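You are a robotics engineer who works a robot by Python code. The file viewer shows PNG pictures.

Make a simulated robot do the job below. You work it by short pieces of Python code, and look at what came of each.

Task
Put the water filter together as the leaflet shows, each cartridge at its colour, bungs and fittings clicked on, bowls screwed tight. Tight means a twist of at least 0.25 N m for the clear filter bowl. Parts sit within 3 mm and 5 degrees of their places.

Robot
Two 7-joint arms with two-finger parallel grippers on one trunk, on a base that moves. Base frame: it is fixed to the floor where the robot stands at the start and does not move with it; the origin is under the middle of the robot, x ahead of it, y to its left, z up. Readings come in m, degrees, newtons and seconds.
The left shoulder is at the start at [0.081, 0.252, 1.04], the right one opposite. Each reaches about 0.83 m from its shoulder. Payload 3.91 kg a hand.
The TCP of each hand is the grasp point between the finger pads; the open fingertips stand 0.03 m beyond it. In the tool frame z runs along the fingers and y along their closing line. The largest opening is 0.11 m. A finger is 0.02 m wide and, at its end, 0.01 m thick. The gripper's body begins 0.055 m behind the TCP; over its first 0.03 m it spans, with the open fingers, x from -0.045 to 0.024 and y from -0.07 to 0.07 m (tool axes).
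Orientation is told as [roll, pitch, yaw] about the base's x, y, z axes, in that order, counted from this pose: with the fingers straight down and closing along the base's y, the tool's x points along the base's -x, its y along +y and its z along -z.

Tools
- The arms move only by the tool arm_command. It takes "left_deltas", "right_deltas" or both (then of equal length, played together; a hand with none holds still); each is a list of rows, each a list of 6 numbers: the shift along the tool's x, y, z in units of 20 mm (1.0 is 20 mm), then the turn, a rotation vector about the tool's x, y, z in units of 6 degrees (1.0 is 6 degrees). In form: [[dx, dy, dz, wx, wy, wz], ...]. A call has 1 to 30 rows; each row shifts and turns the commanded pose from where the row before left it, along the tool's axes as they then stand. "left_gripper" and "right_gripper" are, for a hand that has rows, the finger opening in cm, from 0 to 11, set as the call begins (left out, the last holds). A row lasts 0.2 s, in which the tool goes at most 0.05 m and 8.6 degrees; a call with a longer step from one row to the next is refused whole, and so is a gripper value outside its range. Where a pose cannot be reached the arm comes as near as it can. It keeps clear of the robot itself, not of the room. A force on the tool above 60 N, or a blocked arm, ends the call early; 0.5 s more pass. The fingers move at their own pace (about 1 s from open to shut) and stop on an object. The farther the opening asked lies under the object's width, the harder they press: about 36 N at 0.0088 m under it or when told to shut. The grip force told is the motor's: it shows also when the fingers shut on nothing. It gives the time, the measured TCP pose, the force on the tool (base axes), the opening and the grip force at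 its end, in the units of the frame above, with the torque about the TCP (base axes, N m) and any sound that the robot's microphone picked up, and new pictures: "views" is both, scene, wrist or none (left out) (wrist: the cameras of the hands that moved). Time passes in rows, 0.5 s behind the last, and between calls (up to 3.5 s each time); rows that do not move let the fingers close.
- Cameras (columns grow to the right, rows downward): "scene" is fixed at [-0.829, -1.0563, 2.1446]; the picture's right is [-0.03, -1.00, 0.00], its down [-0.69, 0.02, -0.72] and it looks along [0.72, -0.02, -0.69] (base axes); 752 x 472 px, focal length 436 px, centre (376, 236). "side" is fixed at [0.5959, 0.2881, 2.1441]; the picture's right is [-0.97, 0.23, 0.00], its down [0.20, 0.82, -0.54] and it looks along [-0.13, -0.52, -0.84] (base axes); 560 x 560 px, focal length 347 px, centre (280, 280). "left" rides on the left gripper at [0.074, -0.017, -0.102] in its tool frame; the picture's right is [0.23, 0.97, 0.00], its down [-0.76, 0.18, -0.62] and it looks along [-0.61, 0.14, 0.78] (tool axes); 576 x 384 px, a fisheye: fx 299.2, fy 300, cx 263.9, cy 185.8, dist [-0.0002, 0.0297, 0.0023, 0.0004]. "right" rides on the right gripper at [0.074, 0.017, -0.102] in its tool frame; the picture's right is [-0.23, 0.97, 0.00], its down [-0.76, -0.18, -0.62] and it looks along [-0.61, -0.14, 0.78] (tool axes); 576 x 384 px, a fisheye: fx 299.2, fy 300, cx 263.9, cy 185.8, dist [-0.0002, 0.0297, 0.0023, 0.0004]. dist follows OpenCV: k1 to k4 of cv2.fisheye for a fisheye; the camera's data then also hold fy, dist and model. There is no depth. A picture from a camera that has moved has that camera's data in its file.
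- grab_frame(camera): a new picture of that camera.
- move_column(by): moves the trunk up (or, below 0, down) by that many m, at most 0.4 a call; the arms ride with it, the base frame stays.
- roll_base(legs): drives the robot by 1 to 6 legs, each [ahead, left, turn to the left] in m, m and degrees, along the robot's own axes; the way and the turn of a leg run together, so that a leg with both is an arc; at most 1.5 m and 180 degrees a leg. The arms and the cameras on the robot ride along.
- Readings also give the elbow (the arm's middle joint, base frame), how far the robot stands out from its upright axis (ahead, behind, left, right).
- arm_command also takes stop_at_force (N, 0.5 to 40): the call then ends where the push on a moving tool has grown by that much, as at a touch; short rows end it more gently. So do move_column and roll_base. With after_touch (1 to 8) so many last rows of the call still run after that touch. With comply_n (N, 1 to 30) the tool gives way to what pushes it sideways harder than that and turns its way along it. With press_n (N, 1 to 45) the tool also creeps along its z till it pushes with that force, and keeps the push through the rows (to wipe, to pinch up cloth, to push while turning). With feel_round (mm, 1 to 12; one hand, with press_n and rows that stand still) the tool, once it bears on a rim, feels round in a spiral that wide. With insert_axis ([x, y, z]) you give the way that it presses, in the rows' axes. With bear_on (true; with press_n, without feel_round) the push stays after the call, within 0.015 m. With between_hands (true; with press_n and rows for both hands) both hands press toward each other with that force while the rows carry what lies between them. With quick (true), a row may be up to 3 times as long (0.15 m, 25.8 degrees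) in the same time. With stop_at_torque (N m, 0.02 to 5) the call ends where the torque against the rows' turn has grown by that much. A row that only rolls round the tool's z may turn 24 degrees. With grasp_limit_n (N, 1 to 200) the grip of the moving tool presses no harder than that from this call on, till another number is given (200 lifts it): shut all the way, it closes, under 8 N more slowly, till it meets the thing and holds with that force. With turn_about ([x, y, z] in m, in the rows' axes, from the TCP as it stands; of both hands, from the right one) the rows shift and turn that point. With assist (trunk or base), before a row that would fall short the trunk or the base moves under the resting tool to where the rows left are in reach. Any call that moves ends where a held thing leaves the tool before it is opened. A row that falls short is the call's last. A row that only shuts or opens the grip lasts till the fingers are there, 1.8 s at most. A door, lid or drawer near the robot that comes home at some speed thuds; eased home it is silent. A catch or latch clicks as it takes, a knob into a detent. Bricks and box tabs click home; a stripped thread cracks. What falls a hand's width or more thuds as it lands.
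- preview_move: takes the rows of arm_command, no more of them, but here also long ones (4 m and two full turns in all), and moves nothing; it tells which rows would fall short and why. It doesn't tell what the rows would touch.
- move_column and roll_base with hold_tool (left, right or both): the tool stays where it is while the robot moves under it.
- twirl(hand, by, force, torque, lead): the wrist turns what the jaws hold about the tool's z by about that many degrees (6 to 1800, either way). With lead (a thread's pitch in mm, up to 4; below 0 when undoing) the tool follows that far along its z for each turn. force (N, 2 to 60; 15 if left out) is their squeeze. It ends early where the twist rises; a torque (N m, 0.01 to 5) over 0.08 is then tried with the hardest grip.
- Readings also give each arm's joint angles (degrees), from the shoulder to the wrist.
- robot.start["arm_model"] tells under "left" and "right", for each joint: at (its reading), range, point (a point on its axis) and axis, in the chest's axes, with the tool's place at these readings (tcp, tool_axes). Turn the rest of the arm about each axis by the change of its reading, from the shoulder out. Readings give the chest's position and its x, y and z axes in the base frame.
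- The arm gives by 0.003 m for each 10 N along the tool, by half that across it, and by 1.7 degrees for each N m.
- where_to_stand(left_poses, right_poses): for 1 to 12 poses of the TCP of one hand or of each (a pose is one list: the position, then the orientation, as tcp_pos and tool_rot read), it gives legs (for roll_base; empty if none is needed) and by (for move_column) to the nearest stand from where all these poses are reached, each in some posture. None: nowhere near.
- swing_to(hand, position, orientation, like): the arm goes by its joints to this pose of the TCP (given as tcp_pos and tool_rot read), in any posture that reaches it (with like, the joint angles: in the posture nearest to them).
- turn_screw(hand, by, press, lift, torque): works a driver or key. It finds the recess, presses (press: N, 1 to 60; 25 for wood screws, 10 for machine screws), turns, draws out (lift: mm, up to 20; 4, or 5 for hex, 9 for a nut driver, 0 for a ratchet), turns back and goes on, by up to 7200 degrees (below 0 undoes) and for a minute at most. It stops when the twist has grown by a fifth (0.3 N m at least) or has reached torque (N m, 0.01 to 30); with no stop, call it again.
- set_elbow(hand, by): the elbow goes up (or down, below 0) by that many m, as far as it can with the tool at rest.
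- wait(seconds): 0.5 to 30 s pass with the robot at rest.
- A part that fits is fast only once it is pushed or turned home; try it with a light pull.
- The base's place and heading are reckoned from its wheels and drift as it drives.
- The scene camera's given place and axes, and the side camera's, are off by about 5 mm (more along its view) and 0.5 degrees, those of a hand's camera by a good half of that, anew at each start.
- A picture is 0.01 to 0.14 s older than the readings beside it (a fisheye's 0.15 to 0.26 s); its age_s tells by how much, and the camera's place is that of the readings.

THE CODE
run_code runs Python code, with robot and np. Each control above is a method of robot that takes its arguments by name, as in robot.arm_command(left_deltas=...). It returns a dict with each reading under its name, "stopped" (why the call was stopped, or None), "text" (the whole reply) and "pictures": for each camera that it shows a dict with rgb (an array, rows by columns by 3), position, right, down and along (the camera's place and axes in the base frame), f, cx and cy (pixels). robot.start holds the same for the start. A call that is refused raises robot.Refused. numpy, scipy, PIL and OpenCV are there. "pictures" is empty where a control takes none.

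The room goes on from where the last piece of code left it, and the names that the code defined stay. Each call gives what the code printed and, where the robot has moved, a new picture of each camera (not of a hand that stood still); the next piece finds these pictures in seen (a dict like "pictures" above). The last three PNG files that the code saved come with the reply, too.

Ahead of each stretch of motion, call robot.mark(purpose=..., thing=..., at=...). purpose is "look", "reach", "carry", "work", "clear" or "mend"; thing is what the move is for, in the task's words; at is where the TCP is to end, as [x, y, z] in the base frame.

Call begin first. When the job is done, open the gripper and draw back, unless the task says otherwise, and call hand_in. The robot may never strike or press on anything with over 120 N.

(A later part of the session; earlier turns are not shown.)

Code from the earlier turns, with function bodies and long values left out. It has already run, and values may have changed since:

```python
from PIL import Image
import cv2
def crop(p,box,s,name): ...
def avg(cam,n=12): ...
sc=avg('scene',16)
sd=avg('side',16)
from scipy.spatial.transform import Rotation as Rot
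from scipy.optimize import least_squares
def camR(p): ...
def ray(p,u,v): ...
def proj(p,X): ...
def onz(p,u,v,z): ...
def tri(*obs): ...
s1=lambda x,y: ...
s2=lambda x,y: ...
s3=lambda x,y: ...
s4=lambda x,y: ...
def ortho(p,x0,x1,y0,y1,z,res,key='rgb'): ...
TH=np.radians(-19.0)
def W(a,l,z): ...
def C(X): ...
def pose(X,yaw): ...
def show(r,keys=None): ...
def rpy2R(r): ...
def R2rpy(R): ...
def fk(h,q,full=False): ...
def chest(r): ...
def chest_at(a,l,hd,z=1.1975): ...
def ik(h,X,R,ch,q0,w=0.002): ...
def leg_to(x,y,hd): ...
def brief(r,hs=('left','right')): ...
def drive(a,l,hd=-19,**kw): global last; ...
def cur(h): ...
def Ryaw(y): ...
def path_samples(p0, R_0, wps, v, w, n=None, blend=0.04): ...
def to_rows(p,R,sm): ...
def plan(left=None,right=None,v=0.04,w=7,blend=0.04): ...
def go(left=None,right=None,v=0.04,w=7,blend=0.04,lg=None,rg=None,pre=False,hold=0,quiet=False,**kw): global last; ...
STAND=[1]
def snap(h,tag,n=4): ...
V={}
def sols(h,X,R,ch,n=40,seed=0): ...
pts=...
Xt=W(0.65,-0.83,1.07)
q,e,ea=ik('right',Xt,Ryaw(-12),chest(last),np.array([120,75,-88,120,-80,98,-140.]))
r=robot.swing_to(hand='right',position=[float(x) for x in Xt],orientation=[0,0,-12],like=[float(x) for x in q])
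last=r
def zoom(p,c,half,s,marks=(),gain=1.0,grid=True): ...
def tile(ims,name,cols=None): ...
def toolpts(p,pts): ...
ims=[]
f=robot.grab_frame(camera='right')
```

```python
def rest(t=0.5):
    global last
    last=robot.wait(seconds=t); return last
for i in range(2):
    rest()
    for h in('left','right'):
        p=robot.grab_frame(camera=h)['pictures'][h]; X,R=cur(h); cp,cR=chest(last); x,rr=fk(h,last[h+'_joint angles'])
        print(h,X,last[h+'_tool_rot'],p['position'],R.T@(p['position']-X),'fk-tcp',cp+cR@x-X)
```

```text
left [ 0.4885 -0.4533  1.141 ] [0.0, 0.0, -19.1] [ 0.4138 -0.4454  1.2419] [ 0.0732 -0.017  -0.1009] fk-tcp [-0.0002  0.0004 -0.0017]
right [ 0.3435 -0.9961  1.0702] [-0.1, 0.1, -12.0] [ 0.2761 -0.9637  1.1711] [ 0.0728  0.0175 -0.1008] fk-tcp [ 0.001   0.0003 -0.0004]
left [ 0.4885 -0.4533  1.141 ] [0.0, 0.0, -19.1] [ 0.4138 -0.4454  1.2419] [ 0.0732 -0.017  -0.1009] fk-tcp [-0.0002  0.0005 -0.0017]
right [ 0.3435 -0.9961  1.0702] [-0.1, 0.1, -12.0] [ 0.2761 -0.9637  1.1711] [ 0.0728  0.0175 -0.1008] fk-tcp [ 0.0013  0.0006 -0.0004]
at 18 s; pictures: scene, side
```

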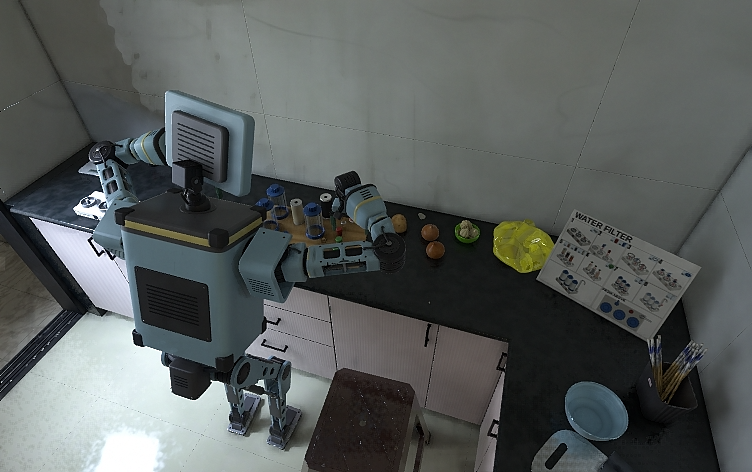

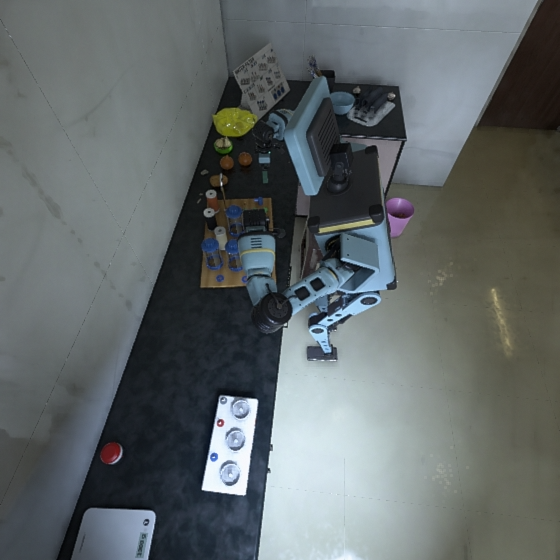

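```python
from scipy.ndimage import map_coordinates, gaussian_filter1d
MN={'left':(np.array([0.074,-0.0174,-0.102]),None),'right':(np.array([0.074,0.0174,-0.102]),None)}
def orth(M): u,_,vt=np.linalg.svd(M); return u@vt
Ml=orth(np.array([[0.2277,0.9737,0],[-0.7613,0.178,-0.6235],[-0.6071,0.142,0.7818]]))
Mr=orth(Ml*np.array([[-1,1,-1],[1,-1,1],[1,-1,1]]))
MN={'left':(MN['left'][0],Ml),'right':(MN['right'][0],Mr)}
CAL={'left':np.zeros(6),'right':np.zeros(6)}   # shift (tool axes, m), rotvec (camera axes, rad)
def handpose(p):
    t,M=MN[p['hand']]; Rc=orth(camR(p).T@M); Xc=p['position']-Rc@t
    Rm=Rot.from_matrix([Rc,p['R']]).mean().as_matrix()
    return (Xc+p['tcp'])/2,Rm
def mkcam(p,X,R,cal):
    t,M=MN[p['hand']]; q=dict(p); Mc=Rot.from_rotvec(cal[3:]).as_matrix()@M; Rw=Mc@R.T
    q['position']=X+R@(t+cal[:3]); q['right'],q['down'],q['along']=Rw; q['tcp']=X; q['R']=R; q['cal']=True; return q
def cam(p):
    if isinstance(p,str): p=V[p]
    if 'hand' not in p or p.get('cal'): return p
    X,R=handpose(p); return mkcam(p,X,R,CAL[p['hand']])
def circ(X,r,n=60,a0=0,a1=360):
    a=np.radians(np.linspace(a0,a1,n,endpoint=(a1-a0)<360)); return np.array(X)+r*np.c_[np.cos(a),np.sin(a),0*a]
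def samp(p,uv):
    im=p['rgbf']; return np.stack([map_coordinates(im[...,c],[uv[...,1],uv[...,0]],order=1,mode='nearest') for c in range(3)],-1)
def fitcirc(p,X,r,win=0.003,arcs=((0,360),),feat=None,pol=0,fixr=False,it=3,n=90):
    # edge points along radial lines in the plane z=X[2]; angles counted from the counter's forward axis, to the left
    X=np.array(X,float); an=np.concatenate([np.linspace(a0,a1,max(4,int(n*(a1-a0)/360)),endpoint=False) for a0,a1 in arcs]); an=np.radians(an)+TH
    D=np.c_[np.cos(an),np.sin(an),0*an]
    for k in range(it):
        ww=win if k==0 else max(win*0.6,0.0012); ds=np.linspace(-ww,ww,41); P3=X+(r+ds)[None,:,None]*D[:,None,:]
        uv=proj(p,P3.reshape(-1,3)).reshape(len(an),-1,2); c=samp(p,uv)
        if feat is not None: c=feat(c)[...,None]
        g=gaussian_filter1d(c,2.0,axis=1,order=1,mode='nearest')
        g=np.linalg.norm(g,axis=-1) if pol==0 else pol*g.mean(-1)
        j=g.argmax(1); st=g.max(1); ok=(j>1)&(j<39)&(st>0.25*np.median(st))
        rr=r+ds[j]; pts=(X+rr[:,None]*D)[ok]
        f=(lambda x:(np.linalg.norm(pts[:,:2]-x[:2],axis=1)-(r if fixr else x[2]))*1000)
        s=least_squares(f,[X[0],X[1],r],loss='cauchy',f_scale=0.3,x_scale=0.001); X[:2]=s.x[:2]; r=r if fixr else s.x[2]
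    return dict(X=X,r=r,uv=proj(p,X),pts=proj(p,pts),med=float(np.median(np.abs(f(s.x)))),n=int(ok.sum()))
green=lambda c:c[...,1]-0.5*(c[...,0]+c[...,2])-0.5*(c[...,0]-c[...,2])
blue=lambda c:c[...,2]-c[...,0]
red=lambda c:c[...,0]-1.3*c[...,1]
lum=lambda c:c.mean(-1)
V['sc']=sc; V['sd']=sd
OBS={}  # (view,point)->(u,v,sigma)
def meas(tag,name,uv,z,r,sig=0.4,**kw):
    p=cam(tag); f=fitcirc(p,onz(p,*uv,z),r,**kw); OBS[tag,name]=(*f['uv'],sig)
    print(tag,name,'C',C(f['X']),'r %.4f med %.2f n %d'%(f['r'],f['med'],f['n']))
    rp=np.abs(f['pts']-f['uv']).max()*1.5+3
    return zoom(p,f['uv'],rp,120/rp,marks=[f['uv'],f['pts']],gain=1.5,grid=False)
l0=lambda x,y:(90+x/5-.5,y/5-.5); r1=lambda x,y:(130+x/4-.5,y/4-.5)
ims=[]
for nm,a,b in [('b1',(274,105),(843,190)),('b2',(281,233),(869,369)),('b3',(290,356),(890,527))]:
    ims+=[meas('L0',nm,l0(*a),0.871,0.014,feat=green,pol=-1),meas('R1',nm,r1(*b),0.871,0.014,feat=green,pol=-1)]
for nm,a,b,c in [('r3',(745,148),(480,40),(47,39)),('r2',(1020,170),(541,36),(106,34)),('r1',(1282,207),None,(178,32))]:
    ims+=[meas('L0',nm,l0(*a),0.861,0.039,feat=lum,pol=1),meas('L1',nm,c,0.861,0.039,feat=lum,pol=1,win=0.004)]
    if b: ims+=[meas('R1',nm,b,0.861,0.039,feat=lum,pol=1,win=0.005)]
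for nm,a,b,c in [('g3',(896,398),(508,104),(94,97)),('g1',(1292,406),None,(194,89)),('g2',None,(560,146),(190,156))]:
    for tg,uv in(('L0',a and l0(*a)),('R1',b),('L1',c)):
        if uv: ims+=[meas(tg,nm,uv,0.854,0.016,feat=blue,pol=-1,sig=0.6)]
for nm,a in [('cream',(779,721)),('black',(474,824))]: ims+=[meas('L0',nm,l0(*a),0.96,0.021,feat=lum,pol=-1)]
tile(ims,'a.png',6)
```

```text
L0 b1 C [ 0.6514 -0.7562  0.871 ] r 0.0150 med 0.49 n 90
R1 b1 C [ 0.6441 -0.7524  0.871 ] r 0.0156 med 0.24 n 90
L0 b2 C [ 0.701  -0.7487  0.871 ] r 0.0149 med 0.46 n 90
R1 b2 C [ 0.6947 -0.7441  0.871 ] r 0.0151 med 0.29 n 90
L0 b3 C [ 0.7508 -0.7416  0.871 ] r 0.0153 med 0.58 n 90
R1 b3 C [ 0.7453 -0.7362  0.871 ] r 0.0153 med 0.33 n 90
L0 r3 C [ 0.644  -0.5799  0.861 ] r 0.0392 med 0.47 n 81
L1 r3 C [ 0.6449 -0.5823  0.861 ] r 0.0410 med 0.58 n 90
R1 r3 C [ 0.6348 -0.5749  0.861 ] r 0.0405 med 0.28 n 82
L0 r2 C [ 0.6294 -0.4808  0.861 ] r 0.0396 med 0.55 n 89
L1 r2 C [ 0.6299 -0.4819  0.861 ] r 0.0403 med 0.38 n 82
R1 r2 C [ 0.6193 -0.4753  0.861 ] r 0.0407 med 0.56 n 78
L0 r1 C [ 0.6149 -0.3812  0.861 ] r 0.0393 med 0.37 n 81
L1 r1 C [ 0.6154 -0.3815  0.861 ] r 0.0399 med 0.39 n 73
L0 g3 C [ 0.7294 -0.5021  0.854 ] r 0.0171 med 0.31 n 90
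R1 g3 C [ 0.7202 -0.4952  0.854 ] r 0.0175 med 0.33 n 90
L1 g3 C [ 0.7309 -0.5042  0.854 ] r 0.0177 med 0.51 n 90
L0 g1 C [ 0.6911 -0.3469  0.854 ] r 0.0168 med 0.34 n 90
L1 g1 C [ 0.6931 -0.3474  0.854 ] r 0.0174 med 0.30 n 90
R1 g2 C [ 0.7941 -0.3339  0.854 ] r 0.0175 med 0.79 n 90
L1 g2 C [ 0.8067 -0.3426  0.854 ] r 0.0176 med 0.52 n 90
L0 cream C [ 0.8244 -0.5247  0.96  ] r 0.0250 med 0.41 n 83
L0 black C [ 0.8929 -0.6314  0.96  ] r 0.0261 med 0.17 n 90
at 18 s; pictures: a.png
```

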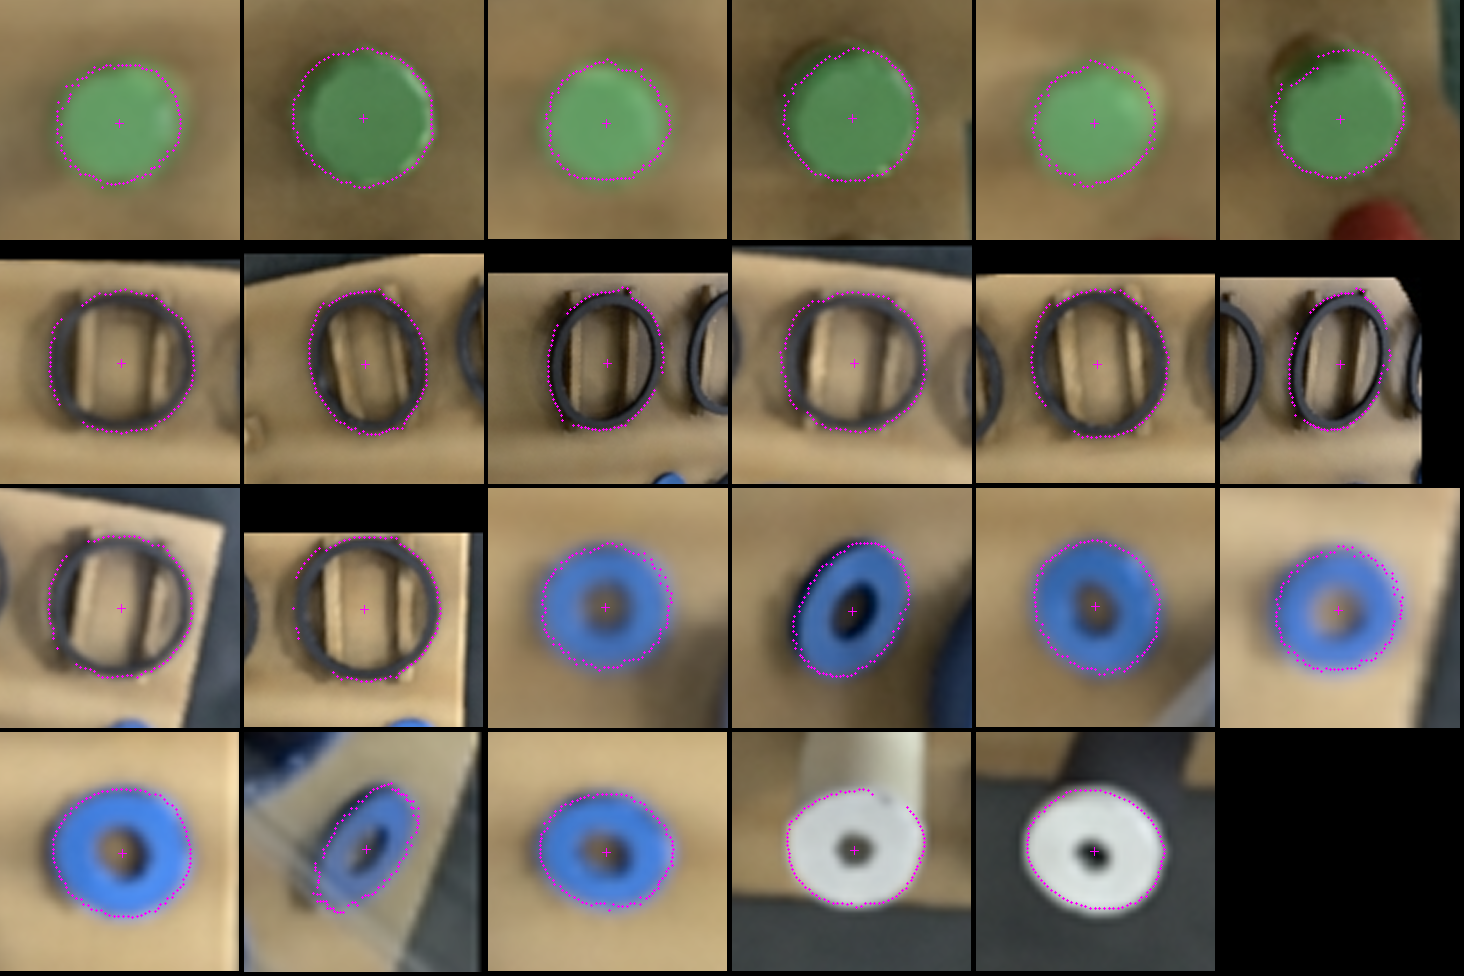

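```python
for k,(a,b) in pts.items():
    if k in('x1','x2','elb'): continue
    OBS['sc',k]=(*s1(*a)[1:],0.6); OBS['sd',k]=(*s2(*b)[1:],0.6)
for k,(a,b) in {'sblue':((385,452),(215,648)),'sred':((535,488),(274,341))}.items():
    OBS['sc',k]=(*s3(*a)[1:],0.6); OBS['sd',k]=(*s4(*b)[1:],0.5)
OBS['sd','sgrey']=(*s4(302,138)[1:],0.5)
OBS['sc','red']=(*s1(869,409)[1:],0.6); OBS['L0','red']=(*l0(311,480),0.7); OBS['R1','red']=(*r1(938,686),0.5)
OBS['L0','elb']=(*l0(108,175),0.7); OBS['R1','elb']=(*r1(608,336),0.5); OBS['sd','elb']=(*s2(602,230)[1:],0.7)
OBS['L0','trayFR']=(*l0(42,28),0.7); OBS['R1','trayFR']=(*r1(401,143),0.6); OBS['L0','trayFL']=(*l0(1424,96),0.7)
OBS['L0','trayBL']=(*l0(1258,808),0.7); OBS['L1','trayBL']=(217.5,197.5,0.8); OBS['sd','trayBL']=(*s2(123,941)[1:],0.6)
OBS['R1','trayBR']=(*r1(626,872),0.6); OBS['sc','trayBR']=(*s1(1098,317)[1:],0.6)
for k,a in {'bowl1':(1135,657),'bowl2':(1048,893),'bowl3':(498,612)}.items(): OBS['L0',k]=(*l0(*a),0.7)
OBS['R1','cream']=(520.5,210.5,1.0); OBS['L1','black']=(14,206.5,1.0)
FING={'right':[(0.11,1,-1,155.3,138.8),(0.11,-1,-1,169.2,168),(0.11,1,1,370,92.5),(0.11,-1,1,371.5,129)],
      'left':[(0.11,1,-1,158.5,103),(0.11,-1,-1,156.5,137),(0.11,1,1,367,145.5),(0.11,-1,1,352.8,174)]}
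GROUPS=[['b1','b2','b3'],['r1','r2','r3'],['g1','g2','g3'],['cream','black','orange'],['bowl1','bowl2','bowl3'],['trayFL','trayFR','trayBL','trayBR'],['sblue','sred','sgrey']]
PT={}; ODO={}; FIX={'sc':np.zeros(6),'sd':np.zeros(6)}; VP={}; EXTRA=[]
def odo_apply(o,piv,X,R):   # odometry frame -> world
    Rz=Rot.from_rotvec([0,0,o[2]]).as_matrix(); return piv+Rz@(X-piv)+[o[0],o[1],0],Rz@R
PIV={1:W(0.26,-0.48,0)}
def BA(ref=1,verbose=True):
    names=sorted({n for _,n in OBS}); views=sorted({t for t,_ in OBS if 'hand' in V[t]}); stands=sorted({V[t]['stand'] for t in views}-{ref})
    idx={};x0=[]
    def add(k,v): idx[k]=slice(len(x0),len(x0)+len(v)); x0.extend(v)
    for h in CAL: add(h,CAL[h])
    for t in FIX: add(t,FIX[t])
    add('fg',[0,0]); add('o0',[0,0,0])
    for s in stands: add(('o',s),ODO.get(s,[0,0,0]))
    for t in views: add(('v',t),VP.get(t,np.zeros(6)))
    for n in names:
        if n not in PT:
            ob=[(cam(t),*o[:2]) for (t,m),o in OBS.items() if m==n]; PT[n]=tri(*ob)[0] if len(ob)>1 else onz(*ob[0],0.89)
        add(('p',n),PT[n])
    HP={t:handpose(V[t]) for t in views}; by={}
    for (t,n),o in OBS.items(): by.setdefault(t,[]).append((n,o))
    def cams(x):
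        cs={}
        for t in FIX:
            p=V[t]; q={k:p[k] for k in('f','cx','cy')}; d=x[idx[t]]; X,R=odo_apply(x[idx['o0']],PIV[1],p['position']+d[:3],(Rot.from_rotvec(d[3:]).as_matrix()@camR(p)).T); q['position']=X; q['right'],q['down'],q['along']=R.T; cs[t]=q
        for t in views:
            p=V[t]; d=x[idx['v',t]]; X,R=HP[t]; X=X+d[:3]; R=Rot.from_rotvec(d[3:]).as_matrix()@R
            if p['stand']!=ref: X,R=odo_apply(x[idx['o',p['stand']]],PIV[p['stand']],X,R)
            cs[t]=mkcam(p,X,R,x[idx[p['hand']]])
        return cs
    def f(x,det=False):
        cs=cams(x); res=[]; D={}
        for t,L in by.items():
            o=np.array([a for _,a in L]); e=np.atleast_2d(proj(cs[t],[x[idx['p',n]] for n,_ in L]))-o[:,:2]; res.append((e/o[:,2:]).ravel())
            if det: D.update({(t,n):ee for (n,_),ee in zip(L,e)})
        fg=x[idx['fg']]
        for h,L in FING.items():
            L=np.array(L); q=mkcam(V['R0' if h=='right' else 'L0'],np.zeros(3),np.eye(3),x[idx[h]])
            e=proj(q,np.c_[L[:,1]*(0.01+fg[0]),L[:,2]*L[:,0]/2,np.full(len(L),0.03+fg[1])])-L[:,3:]; res.append(e.ravel()/0.7)
            if det: print('fingers',h,e.round(1).ravel())
            res.append(x[idx[h]]/np.r_[0.003,0.003,0.003,[0.006]*3])
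        res.append(fg/0.0007); res.append(x[idx['o0']]/[0.015,0.015,0.01])
        for t in FIX: res.append(x[idx[t]]/np.r_[[0.006]*3,[0.009]*3])
        for s in stands: res.append(x[idx['o',s]]/[0.04,0.04,0.04])
        for t in views: res.append(x[idx['v',t]]/np.r_[[0.0006]*3,[0.0013]*3])
        for g in GROUPS:
            z=np.array([x[idx['p',n]][2] for n in g if n in names]); 
            if len(z)>1: res.append((z-z.mean())/0.0002)
        for fn in EXTRA: res.append(np.atleast_1d(fn(lambda n:x[idx['p',n]])))
        return D if det else np.concatenate(res)
    s=least_squares(f,np.array(x0,float),loss='soft_l1',x_scale=0.001,max_nfev=25); x=s.x
    for h in CAL: CAL[h]=x[idx[h]].copy()
    for t in FIX: FIX[t]=x[idx[t]].copy()
    for st in stands: ODO[st]=x[idx['o',st]].copy()
    for t in views: VP[t]=x[idx['v',t]].copy()
    for n in names: PT[n]=x[idx['p',n]].copy()
    global WC; WC={t:{**V[t],**c,'cal':True} for t,c in cams(x).items()}
    D=f(x,True); cov=np.linalg.inv(s.jac.T@s.jac); sd_=np.sqrt(np.diag(cov))
    for h in CAL: print(h,'shift mm',(CAL[h][:3]*1000).round(1),'rot deg',np.degrees(CAL[h][3:]).round(2),'sd',(sd_[idx[h]][:3]*1000).round(1))
    print('fg',x[idx['fg']],'o0',x[idx['o0']],{s:ODO[s].round(4) for s in stands},'cost',s.cost,'n',len(s.fun))
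    print('big:',{k:v.round(1) for k,v in D.items() if np.abs(v).max()>2.5*OBS[k][2]})
    if verbose:
        for n in (names if verbose is True else verbose): print(n,C(PT[n]),(sd_[idx['p',n]]*1000).round(1))
BA()
```

```text
Traceback (most recent call last):
  File "code17", line 2, in <module>
    for k,(a,b) in pts.items():
                   ^^^^^^^^^
AttributeError: 'numpy.ndarray' object has no attribute 'items'. Did you mean: 'item'?
at 18 s; pictures: none, as the robot has not moved
```

```python
PK={'trayFL':((107,594),(730,915)),'trayFR':((1003,695),(690,224)),'cream':((568,226),(281,486)),'black':((775,189),(193,337)),'orange':((969,209),(209,190)),
'bowl1':((347,211),(388,580)),'bowl2':((422,110),(198,570)),'bowl3':((683,243),(389,303)),'g1':((233,438),(484,873)),'g2':((313,321),(281,866)),
'r1':((218,527),(627,828)),'r2':((381,545),(622,684)),'r3':((545,564),(617,549)),'b1':((830,604),(639,319)),'b2':((849,544),(561,322)),'b3':((866,484),(480,326))}
for k,(a,b) in PK.items():
    OBS['sc',k]=(*s1(*a)[1:],0.7); OBS['sd',k]=(*s2(*b)[1:],0.7)
for k,(a,b) in {'sblue':((385,452),(215,648)),'sred':((535,488),(274,341))}.items():
    OBS['sc',k]=(*s3(*a)[1:],0.6); OBS['sd',k]=(*s4(*b)[1:],0.5)
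OBS['sd','sgrey']=(*s4(302,138)[1:],0.5)
OBS['sc','red']=(*s1(869,409)[1:],0.6); OBS['L0','red']=(*l0(311,480),0.7); OBS['R1','red']=(*r1(938,686),0.5)
OBS['L0','elb']=(*l0(108,175),0.7); OBS['R1','elb']=(*r1(608,336),0.5); OBS['sd','elb']=(*s2(602,230)[1:],0.7)
OBS['L0','trayFR']=(*l0(42,28),0.7); OBS['R1','trayFR']=(*r1(401,143),0.6); OBS['L0','trayFL']=(*l0(1424,96),0.7)
OBS['L0','trayBL']=(*l0(1258,808),0.7); OBS['L1','trayBL']=(217.5,197.5,0.8); OBS['sd','trayBL']=(*s2(123,941)[1:],0.6)
OBS['R1','trayBR']=(*r1(626,872),0.6); OBS['sc','trayBR']=(*s1(1098,317)[1:],0.6)
for k,a in {'bowl1':(1135,657),'bowl2':(1048,893),'bowl3':(498,612)}.items(): OBS['L0',k]=(*l0(*a),0.7)
OBS['R1','cream']=(520.5,210.5,1.0); OBS['L1','black']=(14,206.5,1.0)
FING={'right':[(0.11,1,-1,155.3,138.8),(0.11,-1,-1,169.2,168),(0.11,1,1,370,92.5),(0.11,-1,1,371.5,129)],
      'left':[(0.11,1,-1,158.5,103),(0.11,-1,-1,156.5,137),(0.11,1,1,367,145.5),(0.11,-1,1,352.8,174)]}
GROUPS=[['b1','b2','b3'],['r1','r2','r3'],['g1','g2','g3'],['cream','black','orange'],['bowl1','bowl2','bowl3'],['trayFL','trayFR','trayBL','trayBR'],['sblue','sred','sgrey']]
PT={}; ODO={}; FIX={'sc':np.zeros(6),'sd':np.zeros(6)}; VP={}; EXTRA=[]
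def odo_apply(o,piv,X,R):   # odometry frame -> world
    Rz=Rot.from_rotvec([0,0,o[2]]).as_matrix(); return piv+Rz@(X-piv)+[o[0],o[1],0],Rz@R
PIV={1:W(0.26,-0.48,0)}
def BA(ref=1,verbose=True):
    names=sorted({n for _,n in OBS}); views=sorted({t for t,_ in OBS if 'hand' in V[t]}); stands=sorted({V[t]['stand'] for t in views}-{ref})
    idx={};x0=[]
    def add(k,v): idx[k]=slice(len(x0),len(x0)+len(v)); x0.extend(v)
    for h in CAL: add(h,CAL[h])
    for t in FIX: add(t,FIX[t])
    add('fg',[0,0]); add('o0',[0,0,0])
    for s in stands: add(('o',s),ODO.get(s,[0,0,0]))
    for t in views: add(('v',t),VP.get(t,np.zeros(6)))
    for n in names:
        if n not in PT:
            ob=[(cam(t),*o[:2]) for (t,m),o in OBS.items() if m==n]; PT[n]=tri(*ob)[0] if len(ob)>1 else onz(*ob[0],0.89)
        add(('p',n),PT[n])
    HP={t:handpose(V[t]) for t in views}; by={}
    for (t,n),o in OBS.items(): by.setdefault(t,[]).append((n,o))
    def cams(x):
        cs={}
        for t in FIX:
            p=V[t]; q={k:p[k] for k in('f','cx','cy')}; d=x[idx[t]]; X,R=odo_apply(x[idx['o0']],PIV[1],p['position']+d[:3],(Rot.from_rotvec(d[3:]).as_matrix()@camR(p)).T); q['position']=X; q['right'],q['down'],q['along']=R.T; cs[t]=q
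        for t in views:
            p=V[t]; d=x[idx['v',t]]; X,R=HP[t]; X=X+d[:3]; R=Rot.from_rotvec(d[3:]).as_matrix()@R
            if p['stand']!=ref: X,R=odo_apply(x[idx['o',p['stand']]],PIV[p['stand']],X,R)
            cs[t]=mkcam(p,X,R,x[idx[p['hand']]])
        return cs
    def f(x,det=False):
        cs=cams(x); res=[]; D={}
        for t,L in by.items():
            o=np.array([a for _,a in L]); e=np.atleast_2d(proj(cs[t],[x[idx['p',n]] for n,_ in L]))-o[:,:2]; res.append((e/o[:,2:]).ravel())
            if det: D.update({(t,n):ee for (n,_),ee in zip(L,e)})
        fg=x[idx['fg']]
        for h,L in FING.items():
            L=np.array(L); q=mkcam(V['R0' if h=='right' else 'L0'],np.zeros(3),np.eye(3),x[idx[h]])
            e=proj(q,np.c_[L[:,1]*(0.01+fg[0]),L[:,2]*L[:,0]/2,np.full(len(L),0.03+fg[1])])-L[:,3:]; res.append(e.ravel()/0.7)
            if det: print('fingers',h,e.round(1).ravel())
            res.append(x[idx[h]]/np.r_[0.003,0.003,0.003,[0.006]*3])
        res.append(fg/0.0007); res.append(x[idx['o0']]/[0.015,0.015,0.01])
        for t in FIX: res.append(x[idx[t]]/np.r_[[0.006]*3,[0.009]*3])
        for s in stands: res.append(x[idx['o',s]]/[0.04,0.04,0.04])
        for t in views: res.append(x[idx['v',t]]/np.r_[[0.0006]*3,[0.0013]*3])
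        for g in GROUPS:
            z=np.array([x[idx['p',n]][2] for n in g if n in names]); 
            if len(z)>1: res.append((z-z.mean())/0.0002)
        for fn in EXTRA: res.append(np.atleast_1d(fn(lambda n:x[idx['p',n]])))
        return D if det else np.concatenate(res)
    s=least_squares(f,np.array(x0,float),loss='soft_l1',x_scale=0.001,max_nfev=25); x=s.x
    for h in CAL: CAL[h]=x[idx[h]].copy()
    for t in FIX: FIX[t]=x[idx[t]].copy()
    for st in stands: ODO[st]=x[idx['o',st]].copy()
    for t in views: VP[t]=x[idx['v',t]].copy()
    for n in names: PT[n]=x[idx['p',n]].copy()
    global WC; WC={t:{**V[t],**c,'cal':True} for t,c in cams(x).items()}
    D=f(x,True); cov=np.linalg.inv(s.jac.T@s.jac); sd_=np.sqrt(np.diag(cov))
    for h in CAL: print(h,'shift mm',(CAL[h][:3]*1000).round(1),'rot deg',np.degrees(CAL[h][3:]).round(2),'sd',(sd_[idx[h]][:3]*1000).round(1))
    print('fg',x[idx['fg']],'o0',x[idx['o0']],{s:ODO[s].round(4) for s in stands},'cost',s.cost,'n',len(s.fun))
    print('big:',{k:v.round(1) for k,v in D.items() if np.abs(v).max()>2.5*OBS[k][2]})
    if verbose:
        for n in (names if verbose is True else verbose): print(n,C(PT[n]),(sd_[idx['p',n]]*1000).round(1))
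BA()
```

```text
fingers right [-0.2  0.4  0.6  0.9 -0.4 -0.3  0.2 -1.3]
fingers left [-0.1 -0.3  0.3 -0.3 -0.3  0.3  0.1  0.5]
left shift mm [-0.1  0.2 -1.1] rot deg [-0.01 -0.18 -0.1 ] sd [0.6 0.5 0.9]
right shift mm [-5.6 -0.2  1.5] rot deg [ 0.26  0.18 -0.35] sd [0.9 0.7 0.9]
fg [-0.0002 -0.    ] o0 [-0.0006  0.0026 -0.0003] {} cost 32.98893778740734 n 243
big: {('sc', 'trayBR'): array([-2.2,  8.6])}
b1 [ 0.6505 -0.7531  0.8754] [1.2 0.9 1.9]
b2 [ 0.7002 -0.7454  0.8754] [1.3 0.9 1.9]
b3 [ 0.7499 -0.738   0.8754] [1.6 1.  1.9]
black [ 0.89   -0.6289  0.9646] [1.9 1.5 2.2]
bowl1 [ 0.7435 -0.4228  1.0128] [2.1 1.4 2.6]
bowl2 [ 0.8396 -0.4222  1.0128] [2.4 1.5 2.6]
bowl3 [ 0.7724 -0.6202  1.0128] [1.8 1.6 2.6]
cream [ 0.8218 -0.5228  0.9646] [1.8 1.2 2.3]
elb [ 0.6809 -0.8147  0.8857] [1.5 1.1 3.4]
g1 [ 0.6906 -0.3454  0.8582] [1.5 1.1 1.9]
g2 [ 0.8028 -0.3404  0.8582] [1.9 1.3 1.9]
g3 [ 0.728  -0.5001  0.8582] [1.4 1.2 1.9]
orange [ 0.9073 -0.7492  0.9646] [3.3 3.  2.3]
r1 [ 0.6142 -0.3794  0.8642] [1.2 1.  1.6]
r2 [ 0.6286 -0.479   0.8642] [1.2 1.  1.6]
r3 [ 0.6432 -0.5778  0.8642] [1.2 1.  1.6]
red [ 0.7972 -0.7231  0.8869] [2.8 1.1 3.3]
sblue [0.6875 0.3621 0.8905] [4.4 3.2 5.5]
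sgrey [0.6883 0.1831 0.8905] [3.9 3.1 5.5]
sred [0.6855 0.2577 0.8905] [4.1 2.9 5.5]
trayBL [ 0.8809 -0.2876  0.8529] [2.5 1.6 2.4]
trayBR [ 0.8984 -0.8238  0.8529] [3.5 1.9 2.4]
trayFL [ 0.5543 -0.3365  0.8529] [1.8 1.8 2.4]
trayFR [ 0.6316 -0.8621  0.8529] [1.3 1.2 2.4]
at 18 s; pictures: none, as the robot has not moved
```

```python
del OBS['R1','trayBR']; del OBS['sc','trayBR']
TY=-10.4
X=PT['elb'].copy(); X[2]=0.94
go(right=[(X,Ryaw(TY))],rg=5.0,v=0.03)
snap('right','R2')
p=cam('R2')
tile([zoom(p,(270,125),(110,90),6,marks=[proj(p,PT['elb']),proj(p,circ(PT['elb'],0.011))]+list(proj(p,toolpts(p,[[sx*0.01,sy*p['width']/2,0.03] for sx in(-1,1) for sy in (-1,1)]))),gain=1.8)],'a.png')
```

```text
t 19.5 stopped: None base [0.0927, -0.5329, -18.8] chest z 1.1967
  right C [ 0.6833 -0.8156  0.9401] rot [-0.1, 0.1, -10.7] F [0.5, -0.6, -0.1] T [0.02, 0.01, 0.02] w 0.0502 gf 0.1 q [104.7, 68.7, -93.5, 117.1, -96.3, 82.9, -139.5]
  * right joints allow a turn about the tool's z of [310.0, -30.0]
  err right [ 2.0332 -1.6525  0.1   ] mm [-0.08  0.12 -0.3 ]
at 19 s; pictures: scene, right, side, a.png
```

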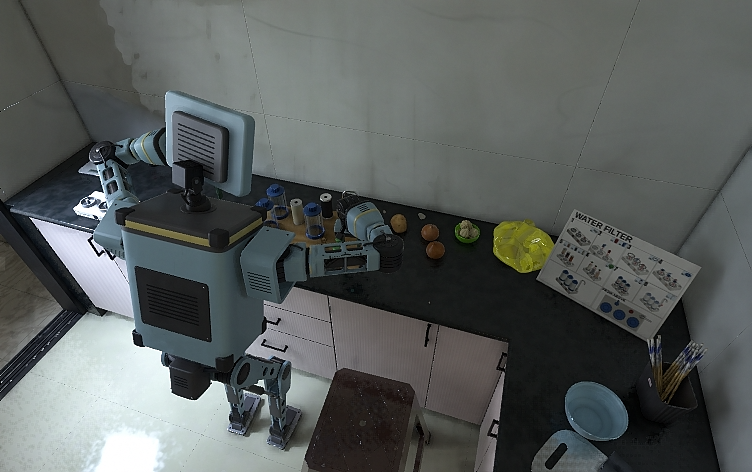

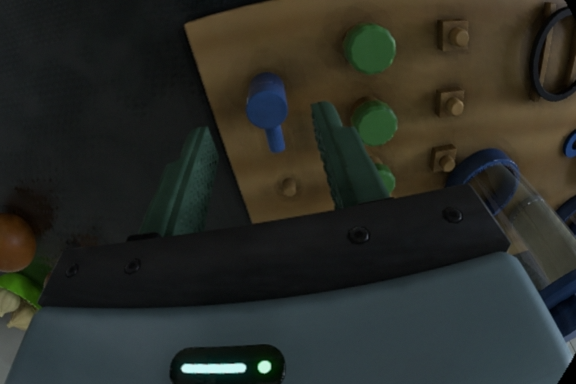

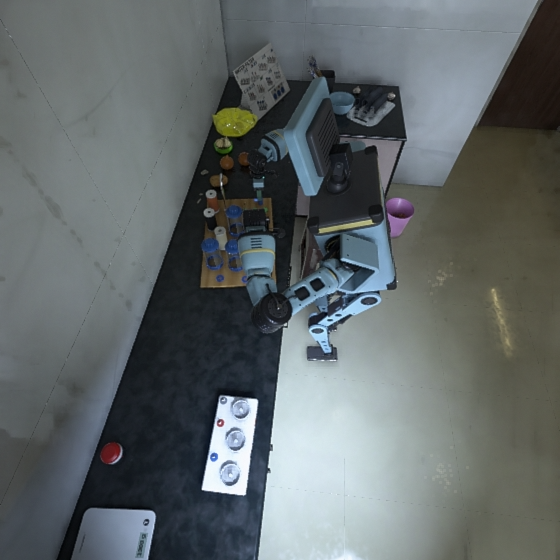

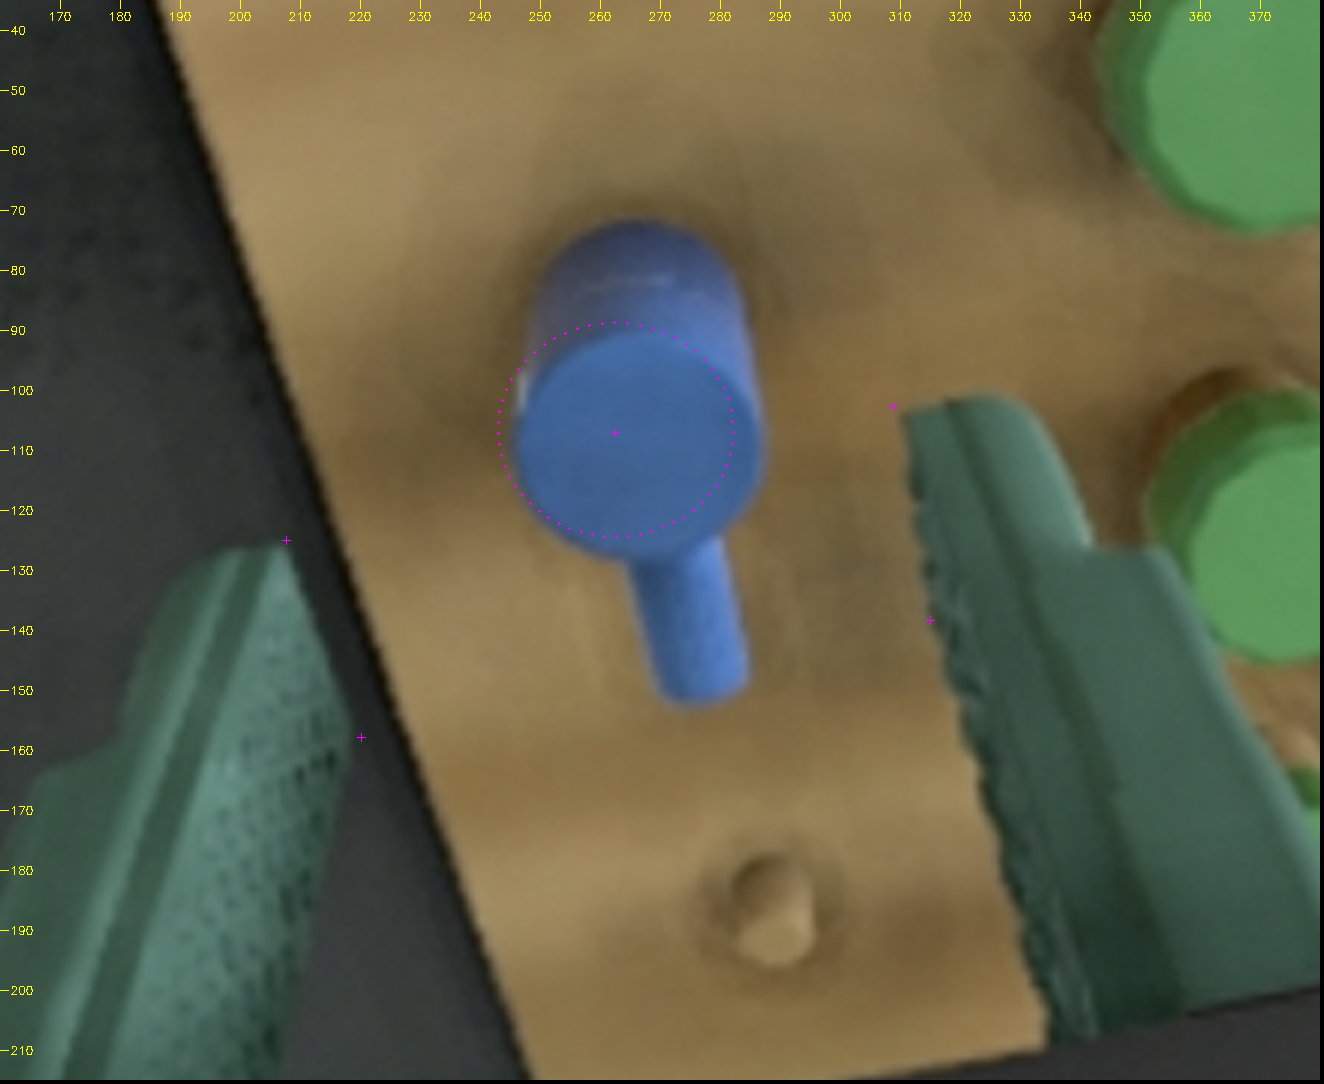

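```python
FING['right']+=[(0.0502,1,-1,207,125.5),(0.0502,-1,-1,218.5,157),(0.0502,1,1,310,103.5)]
ims=[meas('R2','elb',(266.7,109.4),0.886,0.0115,win=0.0012,arcs=((-110,110),),sig=0.5)]
OBS['R2','elb']=(266.7,109.4,0.5)
G=lambda c:c[...,1]
ims+=[meas('R2','b1',(373.5,49.5),0.8754,0.014,win=0.0012,feat=G,pol=-1),meas('R2','b2',(378.5,125),0.8754,0.014,win=0.0012,feat=G,pol=-1,arcs=((0,330),))]
for nm,b in [('b1',(845,192)),('b2',(872,372)),('b3',(893,531))]: ims+=[meas('R1',nm,r1(*b),0.8754,0.014,win=0.0015,feat=G,pol=-1)]
for nm in('b1','b2','b3'): OBS['L0',nm]=(OBS['L0',nm][0]-0.5,OBS['L0',nm][1]+0.3,0.8)
OBS['R2','pe']=(289.3,192.3,0.6); OBS['R1','pe']=(*r1(667,562),0.6); OBS['L0','pe']=(*l0(147,356),0.9)
OBS['R2','trayFR']=(184.5,22.5,0.8)
ims+=[meas('R2','x1',(461.5,38.5),0.868,0.005,win=0.0015,feat=lum,pol=-1,sig=0.7),meas('R1','x1',r1(1075,151),0.868,0.005,win=0.0015,feat=lum,pol=-1,sig=0.7),
 meas('R2','x2',(457,107.5),0.868,0.005,win=0.0015,feat=lum,pol=-1,sig=0.7),meas('R1','x2',r1(1088,326),0.868,0.005,win=0.0015,feat=lum,pol=-1,sig=0.7)]
GROUPS.append(['x1','x2'])
tile(ims,'a.png',5)
BA(verbose=['elb','red','b1','b2','b3','pe','x1','trayFR'])
p=WC['R2']; X=PT['elb']
for z in(0.875,0.88): 
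    a=onz(p,(264.3+280.6)/2,(129+125)/2,z); b=onz(p,(269+285)/2,(149+146.5)/2,z); print(z,np.degrees(np.arctan2(*(b-a)[[1,0]])),np.degrees(np.arctan2(*(b-X)[[1,0]])),np.linalg.norm((b-X)[:2]))
print('bottom rim',[C(onz(p,266,71.5,z)-X) for z in (0.848,0.851,0.854)])
print('r',np.linalg.norm(onz(p,245.8,110,X[2])-onz(p,287.5,108,X[2]))/2)
```

```text
R2 elb C [ 0.6828 -0.8125  0.886 ] r 0.0118 med 0.08 n 54
R2 b1 C [ 0.653  -0.7486  0.8754] r 0.0136 med 0.21 n 90
R2 b2 C [ 0.7036 -0.7415  0.8754] r 0.0135 med 0.23 n 82
R1 b1 C [ 0.6509 -0.7511  0.8754] r 0.0138 med 0.30 n 90
R1 b2 C [ 0.6999 -0.7447  0.8754] r 0.0142 med 0.43 n 90
R1 b3 C [ 0.7501 -0.737   0.8754] r 0.0143 med 0.37 n 90
R2 x1 C [ 0.6435 -0.6847  0.868 ] r 0.0050 med 0.15 n 88
R1 x1 C [ 0.6409 -0.6872  0.868 ] r 0.0053 med 0.19 n 87
R2 x2 C [ 0.6938 -0.6776  0.868 ] r 0.0053 med 0.12 n 88
R1 x2 C [ 0.6907 -0.6798  0.868 ] r 0.0055 med 0.20 n 89
fingers right [-0.5  0.3  0.   0.6 -0.2  0.2  0.2 -1.1  0.6 -0.3  1.2  0.4 -0.9 -0.3]
fingers left [-0.1 -0.2  0.2 -0.5 -0.3  0.4  0.1  0.3]
left shift mm [ 0.1 -0.1 -0.9] rot deg [ 0.11 -0.26 -0.13] sd [0.5 0.5 0.9]
right shift mm [-5.5 -0.7  1.8] rot deg [ 0.33 -0.07 -0.23] sd [0.9 0.6 0.9]
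fg [-0.0002 -0.0001] o0 [-0.0009  0.0052 -0.0009] {} cost 27.73184765660751 n 274
big: {}
elb [ 0.6819 -0.8133  0.8861] [1.6 0.9 3.1]
red [ 0.7976 -0.7219  0.8882] [3.  1.  3.5]
b1 [ 0.6513 -0.7509  0.8791] [1.1 0.8 1.8]
b2 [ 0.7004 -0.7439  0.8792] [1.4 0.8 1.8]
b3 [ 0.7494 -0.7365  0.8791] [1.6 0.9 1.8]
pe [ 0.7598 -0.802   0.8668] [2.3 1.1 3. ]
x1 [ 0.6425 -0.6857  0.8678] [1.6 1.8 3.4]
trayFR [ 0.6318 -0.8597  0.854 ] [1.4 1.3 2.3]
0.875 -12.057179527284935 -11.666804554242885 0.032872570938839996
0.88 -12.057179527285243 -10.907273648783066 0.02981801358911934
bottom rim [array([-0.0106,  0.0008, -0.0381]), array([-0.0115,  0.0009, -0.0351]), array([-0.0125,  0.0009, -0.0321])]
r 0.011703387117309987
at 19 s; pictures: a.png
```

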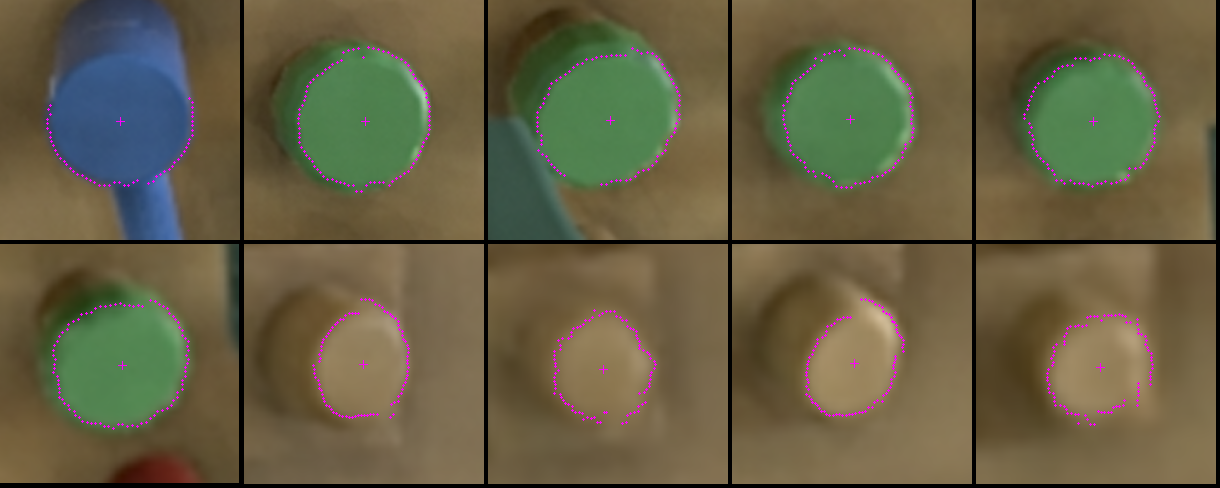

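```python
def raw(h): return np.array(last[h+'_tcp_pos']),rpy2R(last[h+'_tool_rot'])
_cc={}
def cur(h):
    k=(h,last['time_s'])
    if k not in _cc:
        p=dict(robot.grab_frame(camera=h)['pictures'][h]); p['tcp'],p['R']=raw(h); p['hand']=h; _cc[k]=handpose(p)
    return _cc[k][0].copy(),_cc[k][1].copy()
def snap(h,tag,n=4):
    p=avg(h,n); p['tcp'],p['R']=raw(h); p['hand']=h; p['tag']=tag; p['stand']=STAND[0]; p['width']=last[h+'_grip_width']; V[tag]=p; return cam(p)
def still(h,n=3,g=None,**kw):
    global last
    if g is not None: kw[h+'_gripper']=g
    last=robot.arm_command(**{h+'_deltas':[[0]*6]*n},**kw); brief(last,[h]); return last
X=onz(cam('R2'),266.7,109.4,0.888); print(C(X)); X[2]=0.894
go(right=[(X,Ryaw(-11))],rg=4.0,v=0.02,stop_at_force=8)
p=snap('right','R3')
tile([zoom(p,(270,150),(90,70),7,marks=[proj(p,circ([X[0],X[1],0.888],0.0115))],gain=1.8)],'a.png')
```

```text
[ 0.6816 -0.8123  0.888 ]
t 21.7 stopped: None base [0.0927, -0.5329, -18.8] chest z 1.1966
  right C [ 0.6799 -0.8111  0.8935] rot [0.0, 0.1, -10.7] F [-0.6, 0.4, -0.1] T [0.02, 0.01, 0.02] w 0.0401 gf 0.2 q [99.4, 67.1, -95.4, 115.4, -101.1, 77.6, -138.7]
  * right joints allow a turn about the tool's z of [310.0, -30.0]
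  err right [-1.301   1.2508 -0.4115] mm [0.03 0.09 0.35]
at 22 s; pictures: scene, right, side, a.png
```

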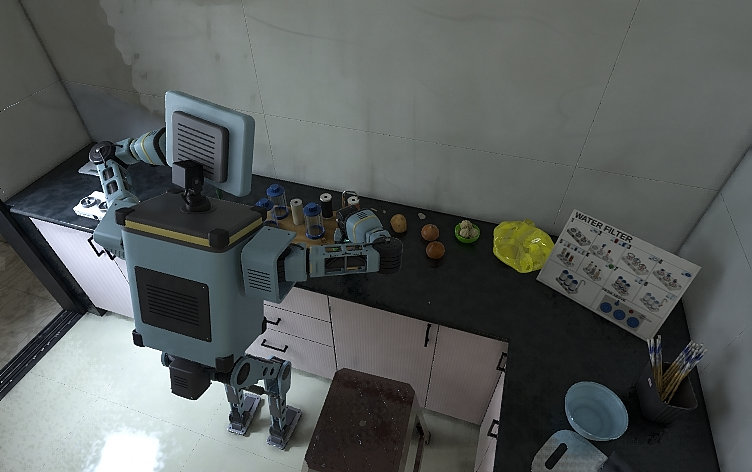

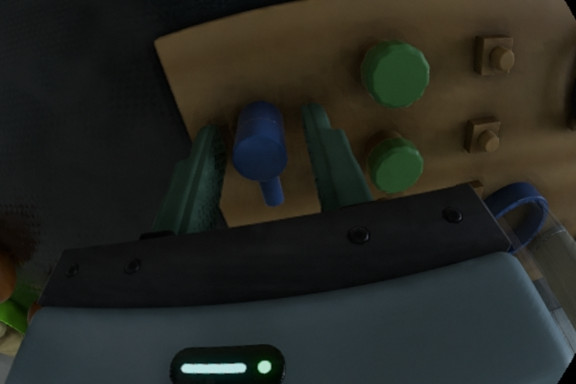

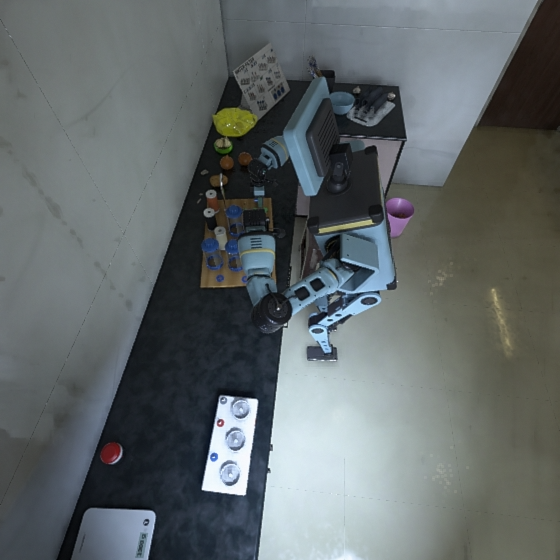

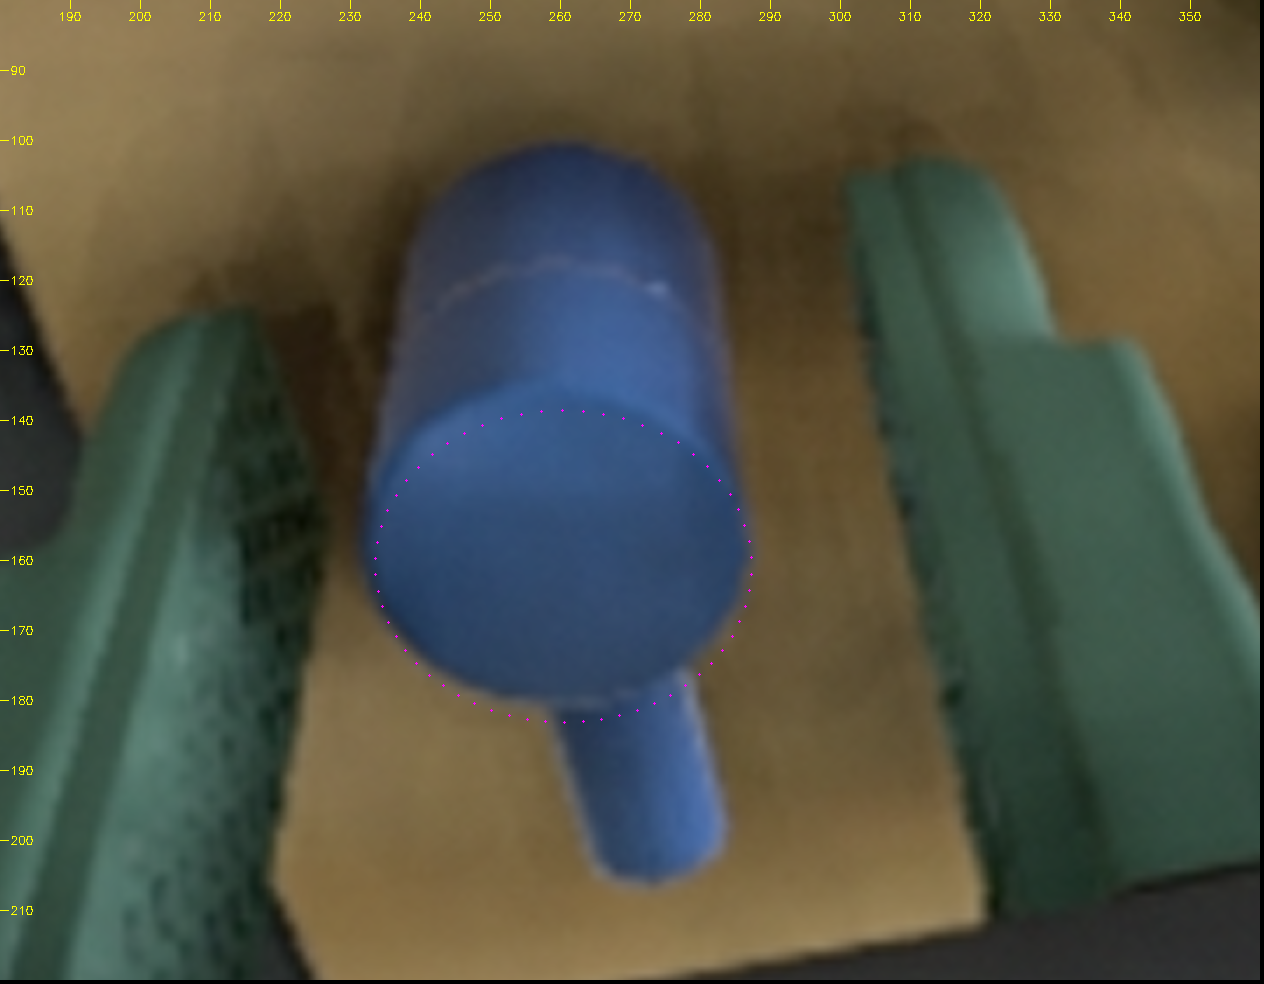

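```python
p=cam('R3')
f=fitcirc(p,onz(p,259.3,158.5,0.8885),0.0115,win=0.001,arcs=((-110,-25),(35,110))); print(C(f['X']),f['r'],f['uv'])
print('tool',p['R'].T@(f['X']-p['tcp']), 'bottom', [p['R'].T@(onz(p,260.5,100.3,z)-f['X']) for z in(0.851,0.854)])
OBS['R3','elb']=(*f['uv'],0.5); OBS['R3','trayFR']=(154.5,40.5,0.8)
FING['right']+=[(0.0401,1,-1,215.8,124),(0.0401,1,1,300.3,105)]
ims=[meas('R3','b1',(400,76),0.879,0.0135,win=0.0012,feat=G,pol=-1),meas('R3','b2',(398,170),0.879,0.0135,win=0.0012,feat=G,pol=-1),
meas('R3','x1',(505,61),0.868,0.005,win=0.0015,feat=lum,pol=-1,sig=0.7),meas('R3','x2',(491,143),0.868,0.005,win=0.0015,feat=lum,pol=-1,sig=0.7)]
tile(ims,'a.png')
# running estimate of the commanded pose
EST={}
def fused(h):
    k=(h,last['time_s'])
    if k not in _cc:
        p=dict(robot.grab_frame(camera=h)['pictures'][h]); p['tcp'],p['R']=raw(h); p['hand']=h; _cc[k]=handpose(p)
    return _cc[k][0].copy(),_cc[k][1].copy()
def cur(h):
    if h not in EST: EST[h]=fused(h)
    return EST[h][0].copy(),EST[h][1].copy()
def update(h,X,R,gain=0.4):
    Xf,Rf=fused(h); e=Xf-X; er=Rot.from_matrix(Rf@R.T).as_rotvec()
    if np.linalg.norm(e)>0.005 or np.linalg.norm(er)>0.03: gain=1
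    EST[h]=(X+gain*e,Rot.from_rotvec(er*gain).as_matrix()@R); return e,er
def go(left=None,right=None,v=0.04,w=7,blend=0.04,lg=None,rg=None,pre=False,hold=0,lead=0,**kw):
    global last
    rows=plan(left,right,v,w,blend)
    for k in rows: rows[k]=[[0]*6]*lead+rows[k]+[[0]*6]*hold
    n=len(next(iter(rows.values())))
    if pre:
        r=robot.preview_move(**{k:x[:30] for k,x in rows.items()}); print(n,'rows:',r['text']); return r
    if lg is not None: kw['left_gripper']=lg
    if rg is not None: kw['right_gripper']=rg
    for i in range(0,n,30):
        r=robot.arm_command(**{k:x[i:i+30] for k,x in rows.items()},**kw); last=r
        if r['stopped']: break
    brief(r,[k[:-7] for k in rows])
    for h,x in(('left',left),('right',right)):
        if x:
            e,er=update(h,np.array(x[-1][0],float),x[-1][1],1 if (r['stopped'] or 'press_n' in kw or 'comply_n' in kw) else 0.4)
            print('  err',h,(C(e)*1000).round(1),'mm',np.degrees(er).round(2))
    return r
def drive(a,l,hd=-19,**kw):
    global last
    X=W(a,l,0); lg=leg_to(X[0],X[1],hd); print('leg',np.round(lg,3))
    r=robot.roll_base(legs=[lg],**kw); last=r; EST.clear(); STAND[0]+=1; PIV[STAND[0]]=np.r_[r['robot x, y, heading'][:2],0]; brief(r); return r
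X,R=cur('right'); d=R.T@(f['X']-X); X1=X+R@np.array([d[0],d[1],0]); print(d)
go(right=[(X1,R)],rg=0,hold=4,grasp_limit_n=40)
```

```text
[ 0.6798 -0.8126  0.8885] 0.011586020329376265 [259.4958 159.1211]
tool [ 0.0003 -0.001   0.0051] bottom [array([0.0108, 0.0028, 0.0375]), array([0.012 , 0.0031, 0.0345])]
R3 b1 C [ 0.6492 -0.7498  0.879 ] r 0.0133 med 0.30 n 90
R3 b2 C [ 0.6981 -0.7441  0.879 ] r 0.0145 med 0.27 n 88
R3 x1 C [ 0.6406 -0.6834  0.868 ] r 0.0050 med 0.12 n 88
R3 x2 C [ 0.6913 -0.676   0.868 ] r 0.0052 med 0.12 n 90
[ 0.0003 -0.001   0.0051]
t 22.8 stopped: None base [0.0927, -0.5329, -18.8] chest z 1.1967
  right C [ 0.6805 -0.8123  0.8929] rot [0.0, -0.4, -10.6] F [-0.8, -0.8, -0.2] T [0.0, 0.04, 0.01] w 0.0222 gf 35.7 q [99.3, 67.5, -95.4, 115.6, -101.5, 77.1, -138.7]
  * left_mean force [0.11, -0.08, 0.15]
  * right_mean force [0.12, 0.04, 0.2]
  * right joints allow a turn about the tool's z of [310.0, -30.0]
  err right [ 1.2 -0.5 -0. ] mm [-0.13 -0.52  0.01]
at 23 s; pictures: scene, right, side, a.png
```

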